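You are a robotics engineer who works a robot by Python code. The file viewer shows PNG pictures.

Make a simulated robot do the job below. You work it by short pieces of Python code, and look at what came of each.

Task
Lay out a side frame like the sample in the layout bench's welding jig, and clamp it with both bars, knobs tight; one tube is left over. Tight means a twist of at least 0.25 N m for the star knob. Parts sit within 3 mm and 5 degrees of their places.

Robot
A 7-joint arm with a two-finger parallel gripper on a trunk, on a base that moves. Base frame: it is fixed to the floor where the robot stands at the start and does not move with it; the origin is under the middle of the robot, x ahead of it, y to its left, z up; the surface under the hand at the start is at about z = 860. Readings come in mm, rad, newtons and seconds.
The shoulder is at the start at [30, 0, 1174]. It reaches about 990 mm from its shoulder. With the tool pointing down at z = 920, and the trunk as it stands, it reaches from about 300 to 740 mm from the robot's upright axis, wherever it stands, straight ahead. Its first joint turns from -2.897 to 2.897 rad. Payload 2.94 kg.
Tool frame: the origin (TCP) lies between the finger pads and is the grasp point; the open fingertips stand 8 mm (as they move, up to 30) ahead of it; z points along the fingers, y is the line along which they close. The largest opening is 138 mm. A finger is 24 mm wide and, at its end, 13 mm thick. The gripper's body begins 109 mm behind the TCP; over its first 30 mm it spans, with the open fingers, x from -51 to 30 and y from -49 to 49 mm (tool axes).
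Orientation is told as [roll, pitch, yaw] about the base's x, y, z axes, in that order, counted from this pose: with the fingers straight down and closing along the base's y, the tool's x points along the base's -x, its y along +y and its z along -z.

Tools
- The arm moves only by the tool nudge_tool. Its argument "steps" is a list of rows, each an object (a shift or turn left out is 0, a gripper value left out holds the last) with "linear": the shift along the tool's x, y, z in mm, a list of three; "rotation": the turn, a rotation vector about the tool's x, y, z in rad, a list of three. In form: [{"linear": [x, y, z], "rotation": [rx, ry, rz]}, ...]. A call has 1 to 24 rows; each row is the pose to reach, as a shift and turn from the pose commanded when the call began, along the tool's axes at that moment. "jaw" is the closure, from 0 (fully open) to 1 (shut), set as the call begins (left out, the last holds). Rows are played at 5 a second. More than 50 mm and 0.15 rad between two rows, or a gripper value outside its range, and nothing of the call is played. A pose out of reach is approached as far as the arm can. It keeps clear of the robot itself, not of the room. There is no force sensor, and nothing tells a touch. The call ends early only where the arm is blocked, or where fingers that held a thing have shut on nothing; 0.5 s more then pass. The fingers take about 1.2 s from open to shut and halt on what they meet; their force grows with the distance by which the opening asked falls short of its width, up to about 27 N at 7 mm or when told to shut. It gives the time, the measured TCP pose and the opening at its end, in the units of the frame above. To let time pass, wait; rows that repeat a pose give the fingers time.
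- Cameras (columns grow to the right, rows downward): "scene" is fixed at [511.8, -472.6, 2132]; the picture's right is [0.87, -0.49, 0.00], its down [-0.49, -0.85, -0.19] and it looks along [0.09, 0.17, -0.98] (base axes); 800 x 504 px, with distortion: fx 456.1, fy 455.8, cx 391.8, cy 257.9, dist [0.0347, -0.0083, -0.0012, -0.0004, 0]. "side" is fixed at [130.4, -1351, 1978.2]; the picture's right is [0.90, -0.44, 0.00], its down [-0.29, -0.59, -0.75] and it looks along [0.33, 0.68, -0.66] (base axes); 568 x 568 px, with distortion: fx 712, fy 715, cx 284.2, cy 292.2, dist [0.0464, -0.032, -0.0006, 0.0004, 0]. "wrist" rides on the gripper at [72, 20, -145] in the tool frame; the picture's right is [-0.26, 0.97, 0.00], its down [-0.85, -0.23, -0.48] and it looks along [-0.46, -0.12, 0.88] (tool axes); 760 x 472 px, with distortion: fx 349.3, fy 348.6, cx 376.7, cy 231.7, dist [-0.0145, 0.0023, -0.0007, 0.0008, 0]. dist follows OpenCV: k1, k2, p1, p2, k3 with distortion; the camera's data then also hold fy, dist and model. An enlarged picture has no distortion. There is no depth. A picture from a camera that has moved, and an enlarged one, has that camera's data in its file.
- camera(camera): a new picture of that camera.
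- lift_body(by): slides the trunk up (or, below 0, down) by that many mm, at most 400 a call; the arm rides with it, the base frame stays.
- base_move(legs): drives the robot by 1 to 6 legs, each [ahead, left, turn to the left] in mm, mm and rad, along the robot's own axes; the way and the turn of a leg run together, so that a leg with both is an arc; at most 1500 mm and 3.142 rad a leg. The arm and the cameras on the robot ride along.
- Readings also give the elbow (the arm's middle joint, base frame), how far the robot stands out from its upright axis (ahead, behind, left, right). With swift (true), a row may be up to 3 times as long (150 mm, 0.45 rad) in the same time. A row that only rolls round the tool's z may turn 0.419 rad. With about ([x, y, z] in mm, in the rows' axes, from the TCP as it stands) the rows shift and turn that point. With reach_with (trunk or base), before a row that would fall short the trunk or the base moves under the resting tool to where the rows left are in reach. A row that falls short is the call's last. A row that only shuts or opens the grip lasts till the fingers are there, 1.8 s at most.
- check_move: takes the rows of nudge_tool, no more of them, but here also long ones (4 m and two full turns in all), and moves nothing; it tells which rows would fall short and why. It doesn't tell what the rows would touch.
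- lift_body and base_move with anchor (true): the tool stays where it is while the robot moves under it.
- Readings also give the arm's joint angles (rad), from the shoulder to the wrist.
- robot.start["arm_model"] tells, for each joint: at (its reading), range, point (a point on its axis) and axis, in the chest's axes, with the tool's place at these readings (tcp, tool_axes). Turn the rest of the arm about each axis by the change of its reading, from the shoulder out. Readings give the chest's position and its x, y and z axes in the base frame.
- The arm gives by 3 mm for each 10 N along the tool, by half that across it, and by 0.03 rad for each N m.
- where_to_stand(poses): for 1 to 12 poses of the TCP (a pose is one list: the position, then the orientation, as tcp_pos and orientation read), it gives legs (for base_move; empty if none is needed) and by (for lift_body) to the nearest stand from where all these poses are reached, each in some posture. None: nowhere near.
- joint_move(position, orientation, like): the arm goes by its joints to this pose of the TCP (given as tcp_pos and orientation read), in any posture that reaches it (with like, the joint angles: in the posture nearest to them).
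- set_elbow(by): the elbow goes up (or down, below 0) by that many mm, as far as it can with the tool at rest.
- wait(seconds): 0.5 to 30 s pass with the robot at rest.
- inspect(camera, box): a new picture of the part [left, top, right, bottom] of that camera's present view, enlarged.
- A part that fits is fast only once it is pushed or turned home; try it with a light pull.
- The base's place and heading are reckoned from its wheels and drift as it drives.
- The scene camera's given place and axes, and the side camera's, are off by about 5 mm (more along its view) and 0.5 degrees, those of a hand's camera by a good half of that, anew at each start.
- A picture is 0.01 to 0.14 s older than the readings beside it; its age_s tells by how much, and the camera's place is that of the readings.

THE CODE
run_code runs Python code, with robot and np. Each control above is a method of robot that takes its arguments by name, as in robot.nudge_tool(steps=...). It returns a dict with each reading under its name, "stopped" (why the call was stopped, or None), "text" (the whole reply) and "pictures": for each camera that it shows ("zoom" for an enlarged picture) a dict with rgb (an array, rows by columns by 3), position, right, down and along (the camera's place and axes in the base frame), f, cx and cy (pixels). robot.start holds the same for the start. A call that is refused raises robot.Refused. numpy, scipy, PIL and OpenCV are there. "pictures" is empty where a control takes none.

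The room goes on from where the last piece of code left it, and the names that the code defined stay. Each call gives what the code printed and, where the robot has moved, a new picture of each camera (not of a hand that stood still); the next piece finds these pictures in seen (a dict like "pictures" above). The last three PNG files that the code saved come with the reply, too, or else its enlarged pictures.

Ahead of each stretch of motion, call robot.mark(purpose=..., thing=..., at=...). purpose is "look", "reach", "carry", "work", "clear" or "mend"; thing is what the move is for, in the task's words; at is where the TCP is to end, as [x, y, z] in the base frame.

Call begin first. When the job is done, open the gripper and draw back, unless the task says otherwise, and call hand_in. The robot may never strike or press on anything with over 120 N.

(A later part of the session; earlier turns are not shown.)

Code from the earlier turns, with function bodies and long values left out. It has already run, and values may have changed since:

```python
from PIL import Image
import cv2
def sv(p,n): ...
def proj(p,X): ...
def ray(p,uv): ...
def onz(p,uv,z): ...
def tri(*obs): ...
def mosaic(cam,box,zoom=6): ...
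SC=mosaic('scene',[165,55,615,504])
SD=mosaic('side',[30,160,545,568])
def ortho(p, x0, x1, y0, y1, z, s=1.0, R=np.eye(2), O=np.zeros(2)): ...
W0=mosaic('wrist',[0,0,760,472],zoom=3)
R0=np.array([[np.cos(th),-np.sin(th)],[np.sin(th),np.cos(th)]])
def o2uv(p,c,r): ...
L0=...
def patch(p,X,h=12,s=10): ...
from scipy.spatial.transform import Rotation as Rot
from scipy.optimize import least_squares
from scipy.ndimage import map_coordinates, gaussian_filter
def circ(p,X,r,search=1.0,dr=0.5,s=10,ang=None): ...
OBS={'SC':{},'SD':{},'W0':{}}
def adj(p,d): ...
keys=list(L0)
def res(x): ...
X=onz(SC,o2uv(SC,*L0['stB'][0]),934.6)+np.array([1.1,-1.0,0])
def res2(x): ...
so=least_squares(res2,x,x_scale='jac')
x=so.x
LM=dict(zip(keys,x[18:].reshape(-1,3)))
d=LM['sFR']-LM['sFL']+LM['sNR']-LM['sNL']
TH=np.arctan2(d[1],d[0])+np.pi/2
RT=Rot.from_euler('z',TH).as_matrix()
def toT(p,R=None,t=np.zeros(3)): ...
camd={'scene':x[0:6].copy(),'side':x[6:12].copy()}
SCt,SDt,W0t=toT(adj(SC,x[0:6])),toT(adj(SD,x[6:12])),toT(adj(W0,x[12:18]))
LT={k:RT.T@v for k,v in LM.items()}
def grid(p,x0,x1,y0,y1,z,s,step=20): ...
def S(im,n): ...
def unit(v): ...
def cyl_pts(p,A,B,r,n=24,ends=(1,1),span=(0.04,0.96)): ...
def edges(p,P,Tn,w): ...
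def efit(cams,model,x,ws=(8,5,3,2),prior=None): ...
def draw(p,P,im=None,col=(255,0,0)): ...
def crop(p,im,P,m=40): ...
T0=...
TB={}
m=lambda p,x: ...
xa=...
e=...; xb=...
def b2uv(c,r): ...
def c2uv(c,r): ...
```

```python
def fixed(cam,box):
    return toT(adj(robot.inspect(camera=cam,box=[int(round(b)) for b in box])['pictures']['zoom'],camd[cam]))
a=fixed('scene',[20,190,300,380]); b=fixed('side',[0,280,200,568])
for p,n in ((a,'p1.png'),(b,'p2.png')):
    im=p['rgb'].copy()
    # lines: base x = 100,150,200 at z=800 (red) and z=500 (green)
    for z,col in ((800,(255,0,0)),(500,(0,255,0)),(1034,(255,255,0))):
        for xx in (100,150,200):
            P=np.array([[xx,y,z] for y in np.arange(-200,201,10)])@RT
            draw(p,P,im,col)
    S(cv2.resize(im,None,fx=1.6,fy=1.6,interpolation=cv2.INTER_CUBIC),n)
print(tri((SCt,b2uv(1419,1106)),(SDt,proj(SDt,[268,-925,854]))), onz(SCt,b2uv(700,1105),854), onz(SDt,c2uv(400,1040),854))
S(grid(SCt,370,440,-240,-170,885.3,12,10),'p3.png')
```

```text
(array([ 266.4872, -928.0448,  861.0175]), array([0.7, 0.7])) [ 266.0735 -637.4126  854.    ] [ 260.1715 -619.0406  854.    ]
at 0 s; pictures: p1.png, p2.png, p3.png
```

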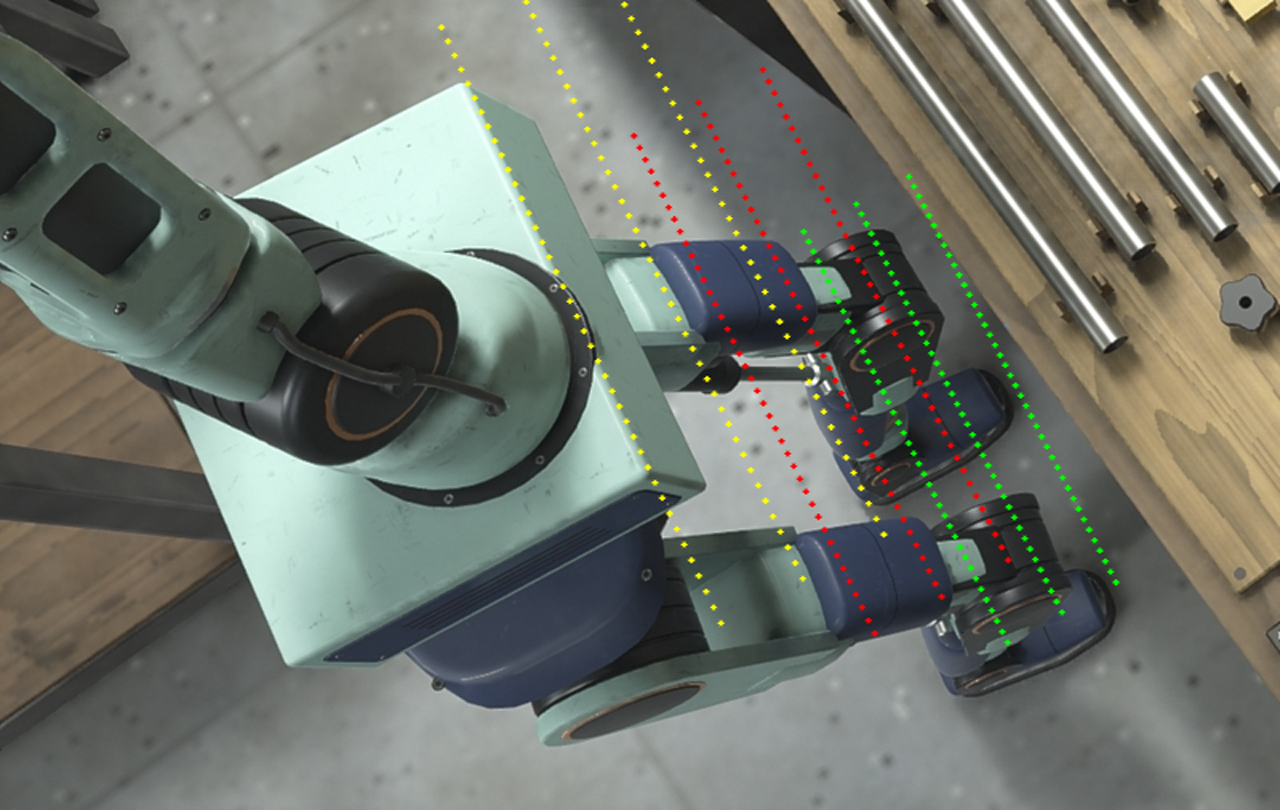

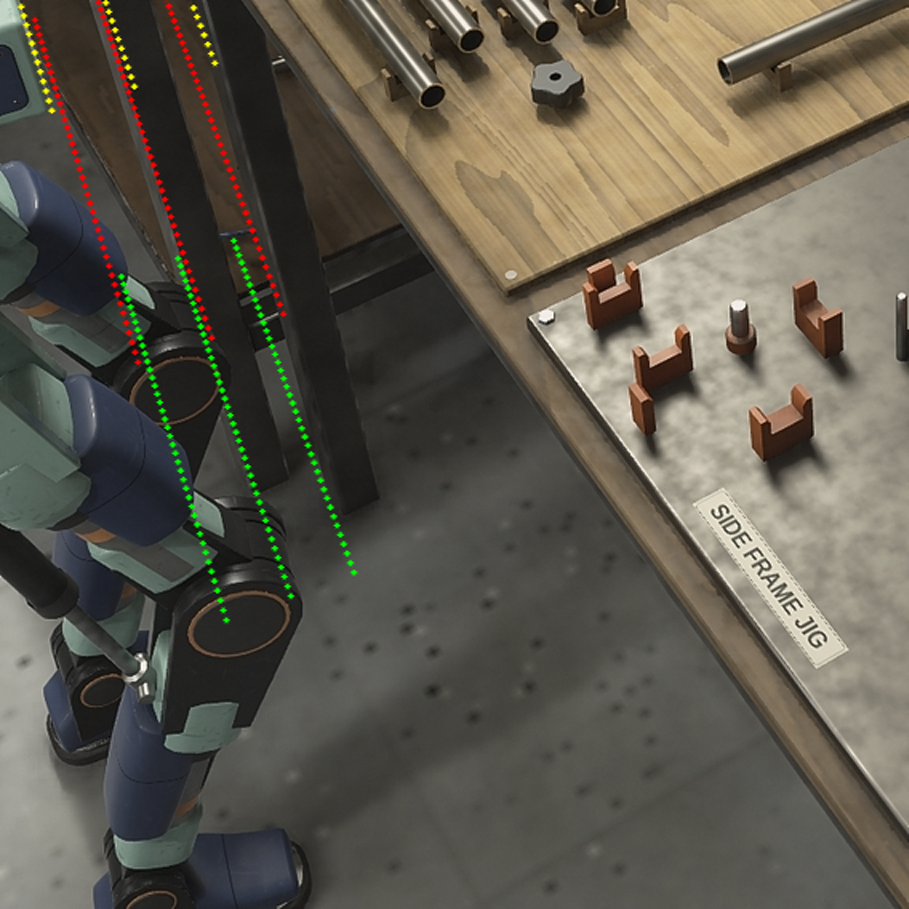

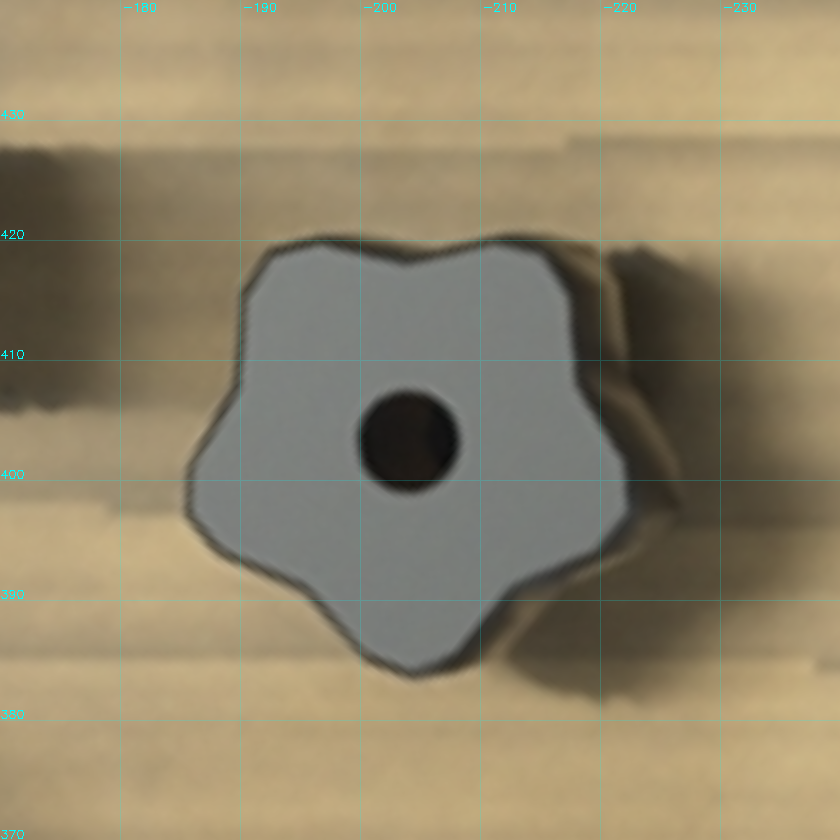

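```python
def seg(A,B,n,m=.15):
    A=np.array(A,float);B=np.array(B,float); t=np.linspace(m,1-m,n)[:,None]
    return A+t*(B-A),np.tile(unit(B-A),(n,1))
def cat(L): return np.vstack([l[0] for l in L]),np.vstack([l[1] for l in L])
def rect(v0,v1,w0,w1,z,n=None):
    C=[(v0,w0,z),(v1,w0,z),(v1,w1,z),(v0,w1,z)]
    return cat([seg(C[i],C[(i+1)%4],n[i%2] if n else 4,.25) for i in range(4)])
def ring(X,r,n=16):
    t=np.linspace(0,2*np.pi,n,endpoint=False)
    return np.array(X)+r*np.stack([np.cos(t),np.sin(t),0*t],1),np.stack([-np.sin(t),np.cos(t),0*t],1)
def fork(ax,x):
    v,w,z,ho,tw,t=x
    if ax=='v': return cat([rect(v-t/2,v+t/2,w+s*ho,w+s*(ho-tw),z,(4,2)) for s in (1,-1)])
    return cat([rect(v+s*ho,v+s*(ho-tw),w-t/2,w+t/2,z,(2,4)) for s in (1,-1)])
F0=[('v',620.1,-506.5,902,18.5,14),('v',435.1,-506.5,902,18.5,14),('w',570.1,-566.5,902,18.5,14),('w',570.1,-786.5,902,18.5,14),('v',495.1,-846.5,902,18.5,14),('v',410.1,-846.5,902,18.5,14),('w',370.1,-566.5,902,18.5,14),('w',370.1,-796.5,902,18.5,14),('v',525.1,-706.5,902,18.5,14),('v',415.1,-706.5,902,18.5,14),('v',589.1,-706.5,902,20,8),('v',636.1,-706.5,902,20,8),('w',335.1,-414.5,902,18.5,8),('w',335.1,-480.5,902,18.5,8),('v',364,-876.5,901,24.5,8),('v',316,-876.5,901,24.5,8)]
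FK=[]
for ax,v,w,z,ho,t in F0:
    x_,e=efit([SCt,SDt],lambda p,x:fork(ax,x),[v,w,z,ho,4,t],ws=(4,3,2)); FK.append((ax,x_)); print(ax,x_.round(1),round(e,2))
stop=lambda x:rect(x[0]-x[3]/2,x[0]+x[3]/2,x[1]-x[4]/2,x[1]+x[4]/2,x[2])
ST=[]
for s in ((666,-506.5,902,5,16),(304,-506.5,902,5,16),(647.5,-706.5,902,5,16),(335.1,-399,902,16,5),(377,-873,902,5,16),(304.5,-873,902,5,16)):
    x_,e=efit([SCt,SDt],lambda p,x:stop(x),s,ws=(4,3,2)); ST.append(x_); print(x_.round(1),round(e,2))
P=cat([fork(*f) for f in FK]+[stop(s) for s in ST])[0]
im=draw(SDt,P,col=(0,255,255)); S(crop(SDt,im,P),'p1.png')
Q=cat([fork(*f) for f in FK[-2:]])[0]
S(cv2.resize(crop(SDt,SDt['rgb'],Q,90),None,fx=3,fy=3,interpolation=cv2.INTER_CUBIC),'p2.png')
S(grid(SCt,295,425,-910,-820,902,9,10),'p3.png')
```

```text
v [ 620.2 -506.5  902.3   18.6    4.2   14.1] 0.0
v [ 435.2 -506.5  902.2   18.6    4.1   14.1] 0.03
w [ 570.2 -566.4  902.2   18.6    4.1   14.3] 0.02
w [ 570.2 -786.5  902.4   18.5    4.1   14.1] 0.01
v [ 495.2 -846.5  902.4   18.5    4.1   14.1] 0.04
v [ 410.2 -846.6  902.3   18.6    4.1   14.1] 0.06
w [ 370.2 -566.5  902.3   18.5    4.1   14.2] 0.24
w [ 370.2 -796.6  902.3   18.5    4.1   14.1] 0.17
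v [ 525.3 -706.5  902.2   18.6    4.2   14.1] 0.03
v [ 415.3 -706.5  902.1   18.5    4.1   14.1] 0.02
v [ 589.2 -706.5  902.4   20.     4.1    8.1] 0.07
v [ 636.2 -706.4  902.5   20.1    4.2    8.1] 0.05
w [ 335.2 -414.5  902.3   18.5    4.1    8.1] 0.01
w [ 335.2 -480.4  902.2   18.6    4.1    8.1] 0.08
v [ 364.2 -876.7  902.3   24.     4.6    8. ] 0.09
v [ 316.2 -876.6  902.3   24.1    4.6    8.1] 0.11
[ 666.6 -506.4  898.3    5.2   16.2] 0.03
[ 304.2 -506.5  902.2    5.1   16.1] 0.04
[ 648.2 -706.4  898.5    5.1   16.1] 0.02
[ 335.2 -398.5  898.3   16.1    5.2] 0.02
[ 376.9 -872.3  905.2    5.3   16. ] 0.03
[ 304.6 -873.1  901.9    5.1   16.1] 0.04
at 0 s; pictures: p1.png, p2.png, p3.png
```

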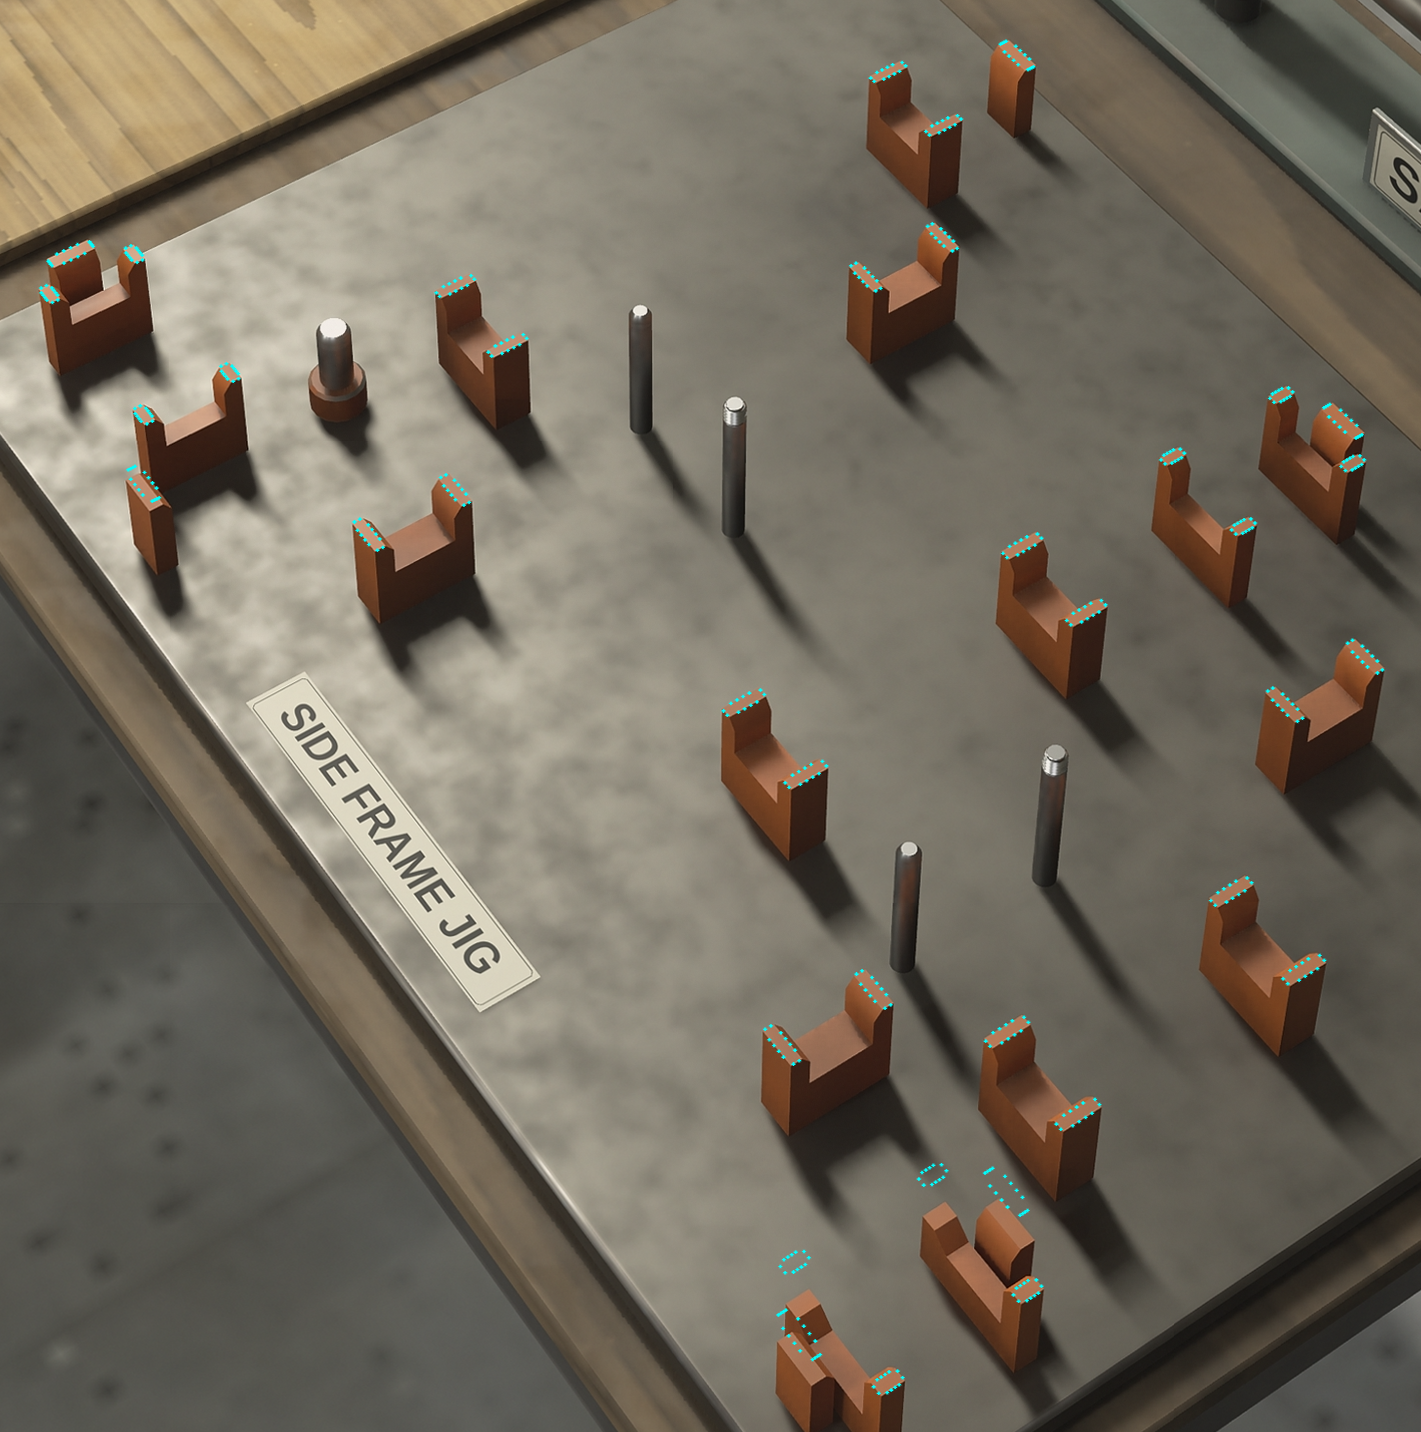

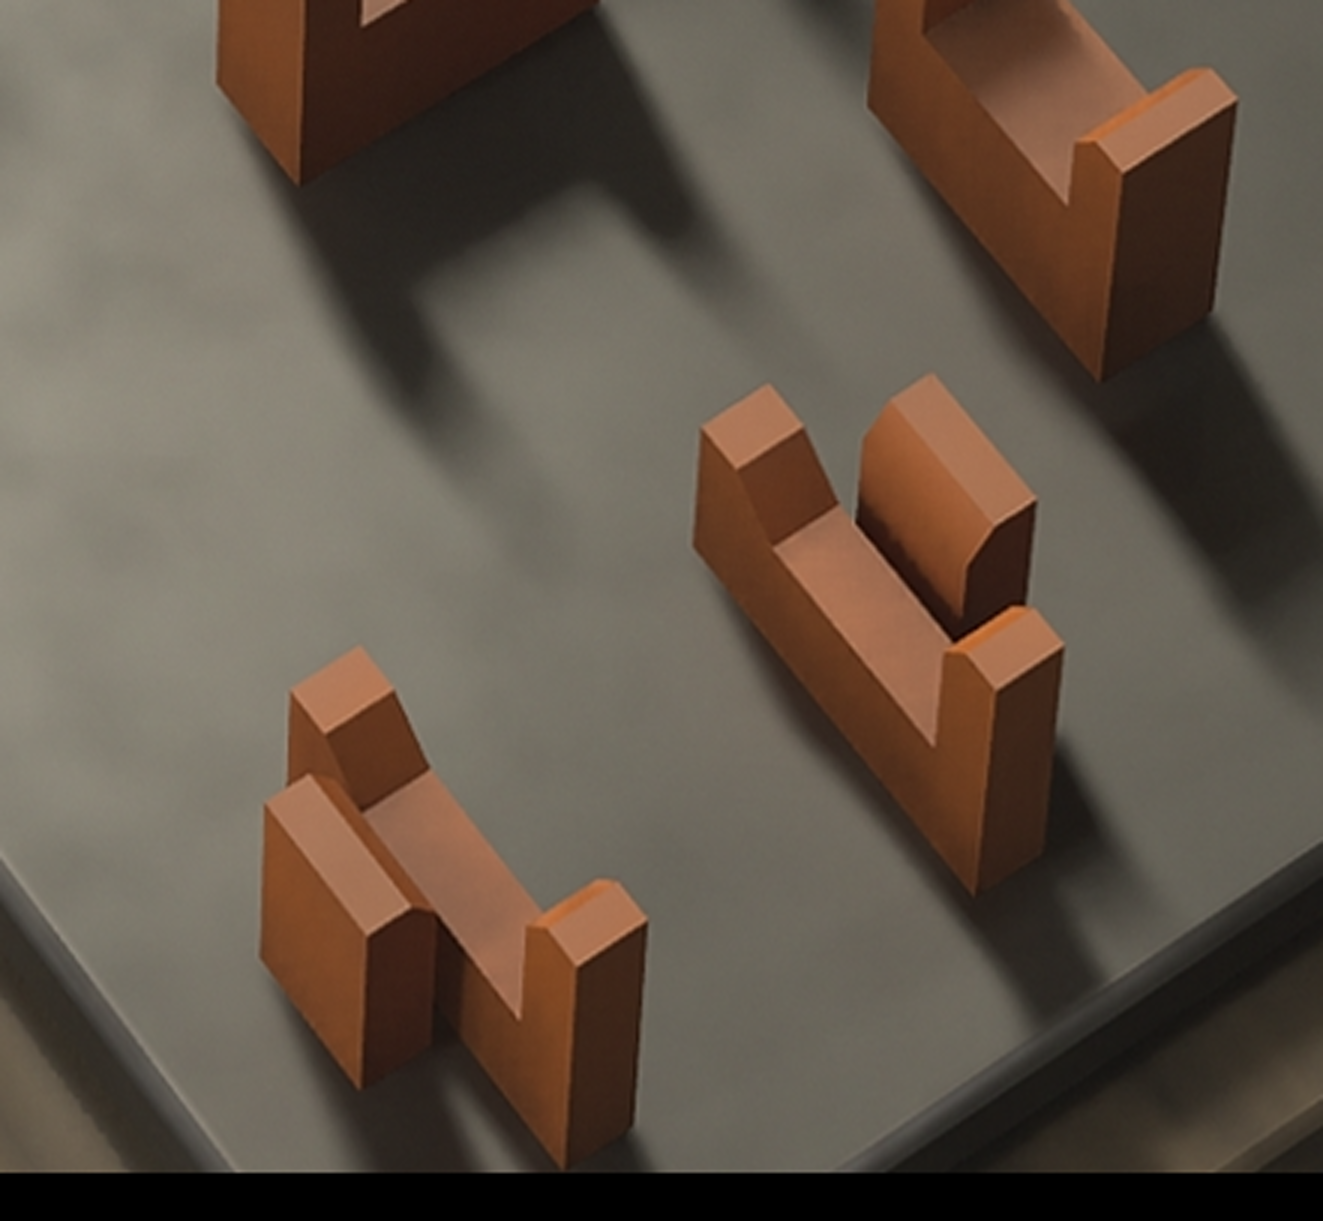

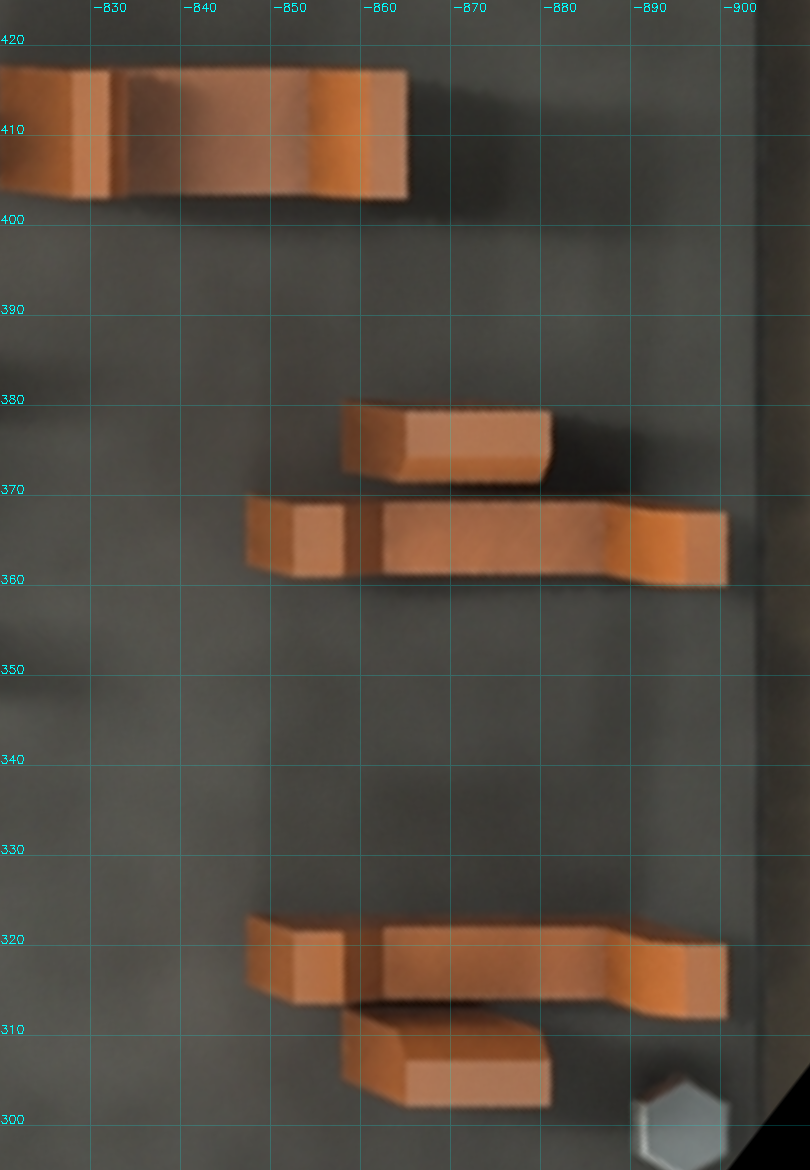

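```python
FK=FK[:14]
ST=[ST[0],ST[2],ST[3]]
for s in ((303.8,-506.5,898.3,5,16),(376.7,-875.5,894,5,16),(303.7,-875.5,894,5,16)):
    x_,e=efit([SCt,SDt],lambda p,x:stop(x),s,ws=(4,3,2)); ST.append(x_); print(x_.round(1),round(e,2))
CR=[]
for v,ws_,ho in ((320,(127.5,-134.5),18.5),(370,(96,-103),18.5),(420,(114,-121),18.5),(470,(158,34.5,-77,-149),18.5),(655,(166.5,124.5),23.5),(655,(57,14.5),20),(765,(16,-193),18.5)):
    for w in ws_:
        x_,e=efit([SCt,SDt,W0t],lambda p,x:fork('w',x),[v,w,884,ho,3,10],ws=(5,4,3,2),prior=[.3,30,30,30,1,.3]); CR.append(('w',x_)); print(x_.round(1),round(e,2))
P=cat([fork(*f) for f in CR])[0]
S(crop(W0t,draw(W0t,P),P),'p1.png')
for n,a,b in (('post foot',(795,272),(776,262)),('lever end',(692,275),(644,258)),('boss end',(767,268),(675,227)),('caster top',(1180,193),(1107,157))):
    print(n,tri((SCt,o2uv(SC,*a)),(SDt,o2uv(SD,*b))))
AM=robot.start['arm_model']
def fk(q):
    R=np.eye(3);t=np.zeros(3)
    for a,p,q0,qi in zip(AM['axis'],AM['point'],AM['at'],q):
        Ri=Rot.from_rotvec(unit(a)*(qi-q0)).as_matrix(); p=np.array(p)
        t=t+R@(p-Ri@p); R=R@Ri
    return R@np.array(AM['tcp'])+t, R@np.array(AM['tool_axes']).T
D0=np.diag([-1.,1,-1])
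def Rz(deg): return Rot.from_euler('z',deg,degrees=True).as_matrix()
def ori(R): return Rot.from_matrix(R@D0).as_euler('xyz')
def Rof(o): return Rot.from_euler('xyz',o).as_matrix()@D0
stand=RT@np.array([95,-215,0.]); print(stand)
p0=np.array([369.4,237.3,1176.7])
for n,v,w,z,yaw in (('post',320,-1,910,90),('postH',320,-1,990,90),('caster',340,-875.5,918,0),('casterH',340,-875.5,970,0),('socket',611,-706.5,970,0),('k2',740,99,900,30),('k2H',740,99,970,30),('k1',403,-204,900,0),('boss',731,178,920,30),('kB',470,-774.5,980,0)):
    p=RT@np.array([v,w,z])-stand; R=RT@Rz(yaw)@D0
    print(n,np.linalg.norm(p+[0,0,272]-np.array([30,0,1174])).round(),robot.where_to_stand(poses=[list(p)+list(ori(R))])['text'][:200].replace('\n',' '))
```

```text
[ 304.  -506.4  898.2    5.1   16.2] 0.17
[ 376.5 -875.5  893.4    5.1   16.1] 0.14
[ 303.9 -875.5  893.4    5.1   16.1] 0.19
[320.3 130.4 887.   18.5   3.1  10.1] 0.07
[ 320.2 -132.9  887.2   18.6    3.1   10.1] 0.24
[370.2  98.8 887.1  18.5   3.1  10.1] 0.14
[ 370.2 -101.4  887.2   18.5    3.1   10.1] 0.03
[420.2 116.8 887.1  18.6   3.2  10.1] 0.06
[ 420.3 -119.4  887.2   18.6    3.2   10.2] 0.02
[470.2 160.7 887.2  18.6   3.1  10.1] 0.05
[470.3  36.7 887.1  18.5   3.1  10.1] 0.05
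[470.3 -75.2 887.1  18.5   3.1  10.1] 0.02
[ 470.3 -147.7  887.2   18.5    3.1   10.1] 0.03
[655.1 164.3 887.5  24.4   3.1  10. ] 0.42
[653.6 127.  887.4  23.    3.5  10.1] 0.15
[654.   55.9 886.7  18.5   0.   10.1] 0.21
[654.2  12.7 886.5  18.5   0.1  10.3] 0.32
[765.2  16.9 887.5  18.5   3.1   7. ] 0.2
[ 765.  -191.7  887.8   18.5    3.1   10.1] 0.23
post foot (array([ 773.0204, -505.9238,  874.9271]), array([1., 1.]))
lever end (array([ 773.9521, -406.2114,  907.1665]), array([1.3, 1.3]))
boss end (array([ 757.7593, -482.2592,  956.8983]), array([0.2, 0.2]))
caster top (array([ 776.0763, -877.1399,  939.0808]), array([0.8, 0.8]))
[ 125.3845 -198.8183    0.    ]
post 293.0 legs: [] by: 0.0
postH 306.0 legs: [] by: 0.0
caster 691.0 legs: [[0.0, -150.0, 0.0]] by: 0.0
casterH 694.0 legs: [[0.0, -150.0, 0.0]] by: 0.0
socket 692.0 legs: [[75.0, -150.0, 0.0]] by: 0.0
k2 693.0 legs: [[75.0, 0.0, 0.0]] by: 0.0
k2H 696.0 legs: [[75.0, 0.0, 0.0]] by: 0.0
k1 279.0 legs: [] by: 0.0
boss 725.0 legs: [[75.0, 0.0, 0.0]] by: 0.0
kB 658.0 legs: [[75.0, -75.0, 0.0]] by: 0.0
at 0 s; pictures: scene, wrist, side, p1.png
```

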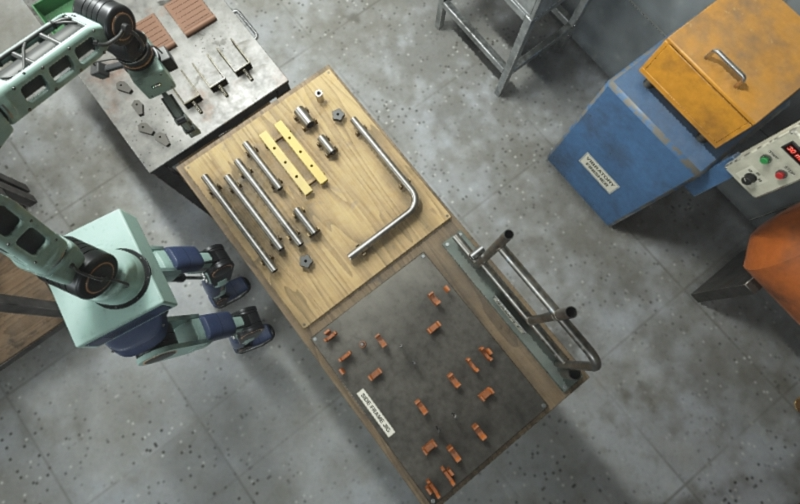

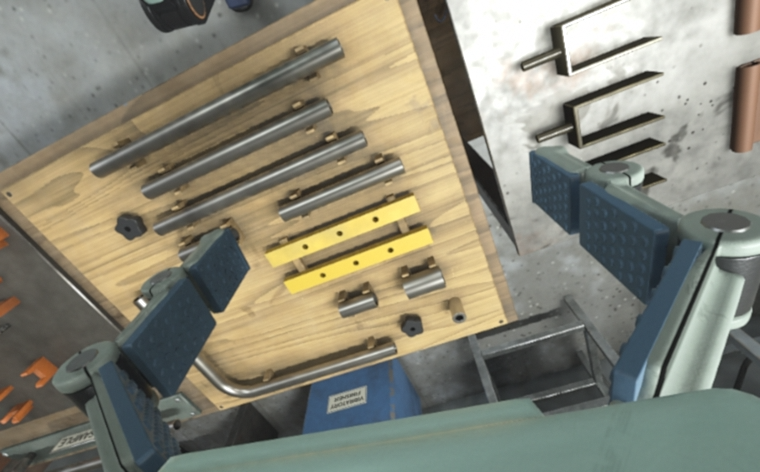

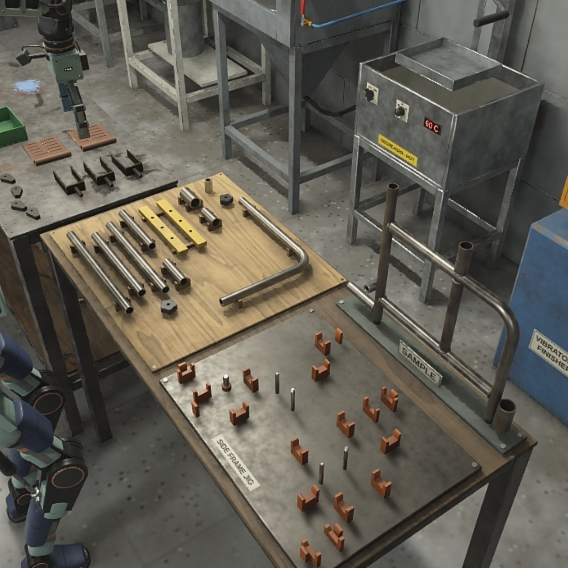

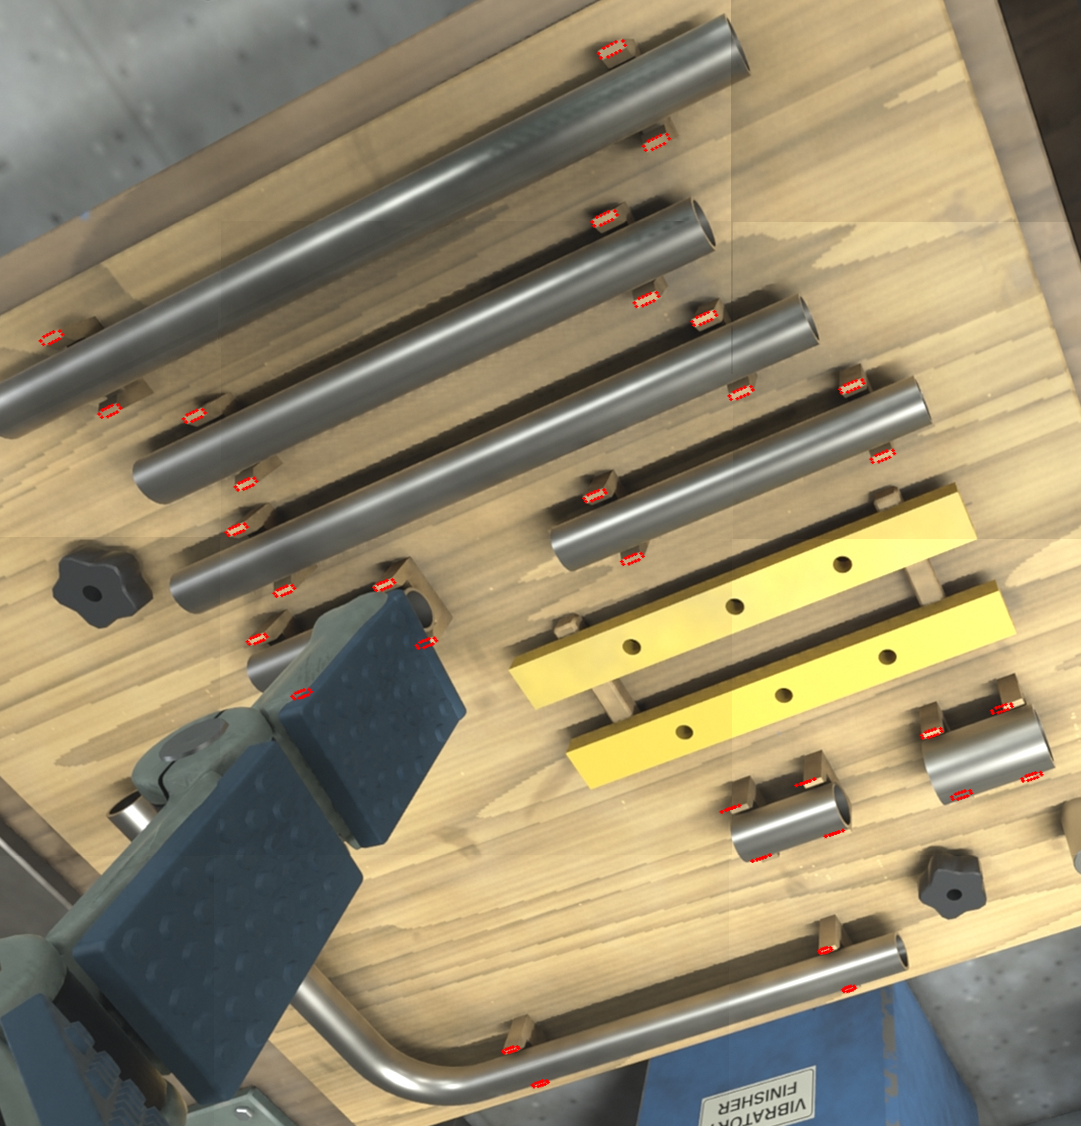

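```python
def row(p0,R0_,p,R): return dict(linear=[float(a) for a in R0_.T@(p-p0)],rotation=[float(a) for a in Rot.from_matrix(R0_.T@R).as_rotvec()])
for n,v,w,z,yaw in (('post',320,-1,910,90),('postH',320,-1,990,90),('caster',340,-875.5,918,0),('casterH',340,-875.5,970,0),('socket',611,-706.5,970,0),('k2',740,99,900,30),('k2H',740,99,970,30),('k1',403,-204,900,0),('boss',731,178,920,30),('kB',470,-774.5,980,0)):
    p=RT@np.array([v,w,z])-stand; R=RT@Rz(yaw)@D0
    print(n,robot.check_move(steps=[row(p0,D0,np.array([500,0,1000]),R),row(p0,D0,p,R)])['text'][:400].replace('\n',' '))
CR=CR[:10]
for v,ws_,ho in ((655.2,(169.5,127.5),24.5),(655.2,(59.5,17.5),20),(765.2,(18.5,-191.5),18.5)):
    for w in ws_:
        x_,e=efit([SCt,SDt],lambda p,x:fork('w',x),[v,w,887.2,ho,3,10],ws=(3,2),prior=[.3,30,.3,30,1,.3]); CR.append(('w',x_)); print(x_.round(1),round(e,2))
for v in (528.3,582.3):
    print(efit([SCt,SDt,W0t],lambda p,x:rect(x[0]-x[3]/2,x[0]+x[3]/2,x[1]-x[4]/2,x[1]+x[4]/2,x[2],(6,20)),[v,68.7,887.2,25,232],ws=(3,2)))
S(grid(SCt,705,775,65,200,885.3,10,10),'p3.png')
Q=np.array([[740,98,875],[731,178,900],[582,-47,880]])
S(cv2.resize(crop(SDt,SDt['rgb'],Q,70),None,fx=3,fy=3,interpolation=cv2.INTER_CUBIC),'p2.png')
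```

```text
post every row is in reach
postH every row is in reach
caster every row is in reach
casterH every row is in reach
socket every row is in reach
k2 every row is in reach
k2H every row is in reach
k1 every row is in reach
boss would fall short: row 2 (row 2: the arm is stretched; short by 14.0 mm and 0.0 rad; no clear posture reaches the last pose from here; it does with the base 100.0 mm ahead and 0.0 to the left; it does with the tool turned by [0.157, -0.209, 0.0] rad about the base axes; with reach_with the robot looks for a place from which the rows are in reach)
kB every row is in reach
[655.3 170.1 887.2  24.6   3.1  10. ] 0.13
[655.2 127.  887.4  24.5   3.1  10. ] 0.05
[655.3  59.9 887.2  20.    3.1  10. ] 0.11
[655.3  17.3 887.3  20.1   3.2  10. ] 0.03
[765.3  18.6 887.3  18.5   3.1  10. ] 0.04
[ 765.2 -191.5  887.4   18.5    3.1   10.1] 0.05
(array([528.2372,  68.6501, 887.276 ,  25.2717, 232.2141]), np.float64(0.03188142561644715))
(array([582.2961,  68.6705, 887.2767,  25.2411, 232.2821]), np.float64(0.017190866689425672))
at 0 s; pictures: scene, wrist, side, p3.png, p2.png
```

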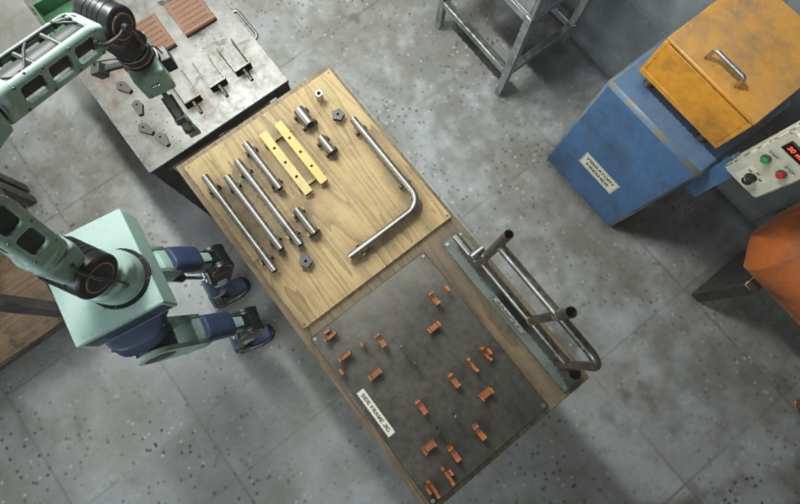

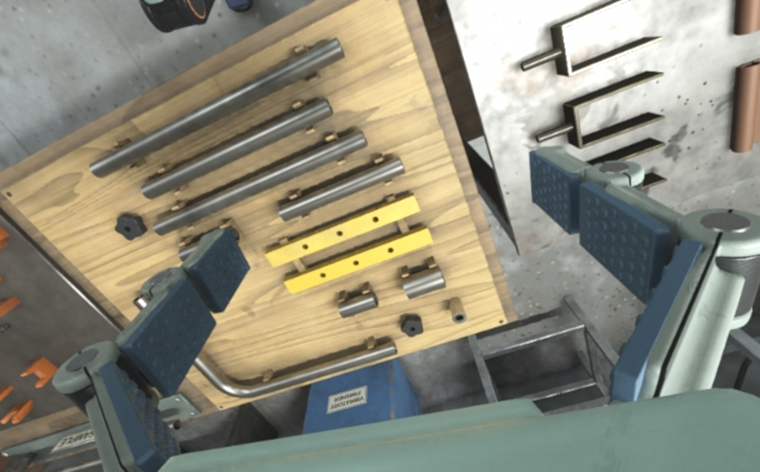

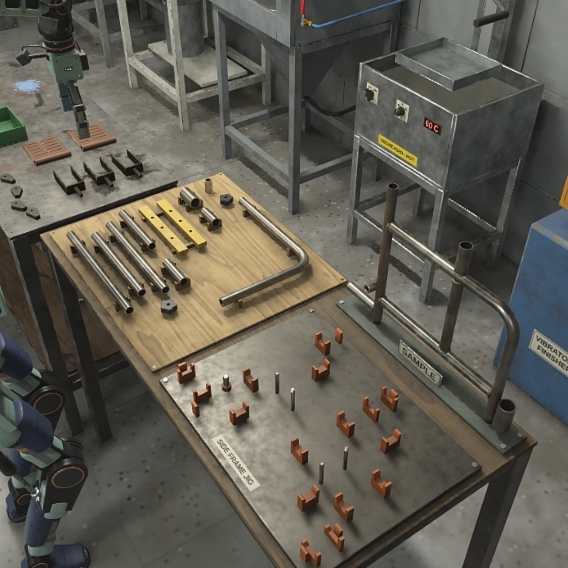

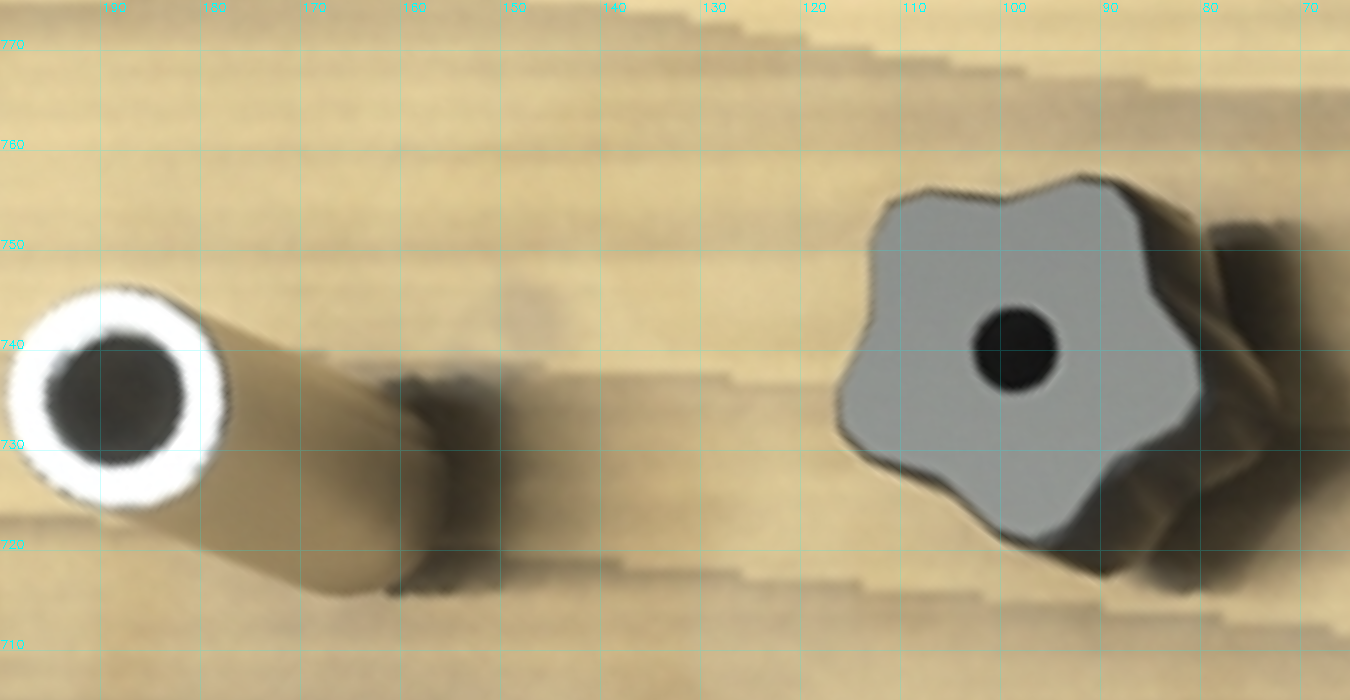

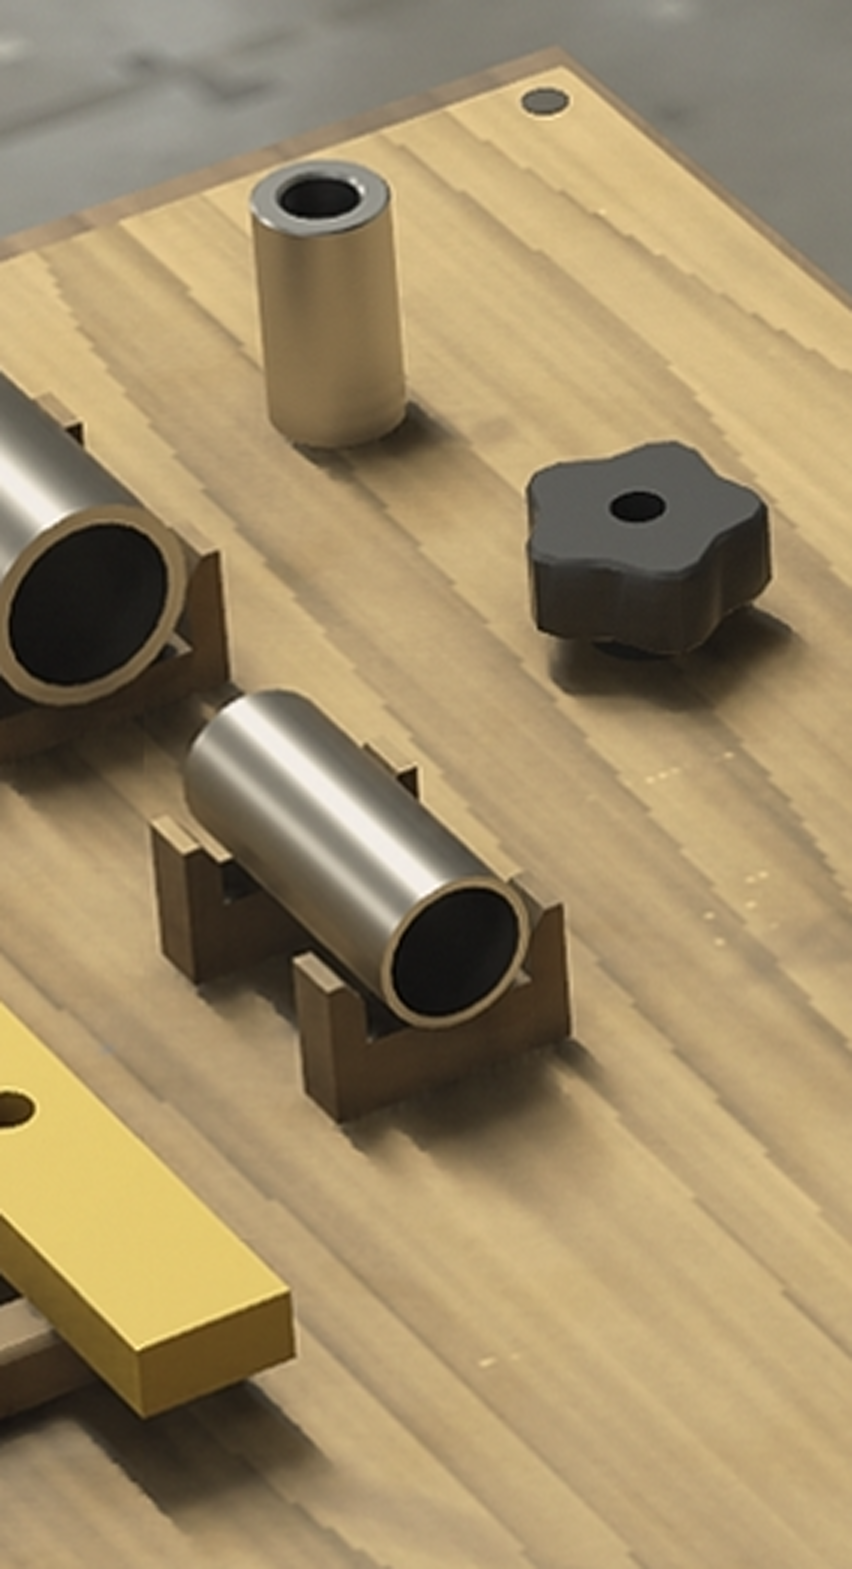

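```python
robot.mark(purpose='reach',thing='long tube (rear post)',at=[float(a) for a in RT@np.array([320,-1,908])])
r=robot.base_move(legs=[[127,-198,0]]); print(r['text']); last=r
```

```text
time: 2.4
tcp_pos: [493.9, 39.4, 1177.0]
orientation: [0.0, -0.001, 0.0]
opening: 138.1
joint angles: [-0.634, 0.105, -0.026, 1.792, 0.003, 1.244, 0.607]
elbow: [210.2, -154.0, 1527.5]
trunk travel left (down, up): [-394.0, 59.0]
robot x, y, heading: [127.8, -200.2, 0.002]
stands out: [420.0, 283.0, 331.0, 283.0]
chest position: [124.9, -197.4, 1173.6]
chest axes: [[1.0, -0.001, 0.0002], [0.001, 1.0, -0.0005], [-0.0002, 0.0005, 1.0]]
at 2 s; pictures: scene, wrist, side
```

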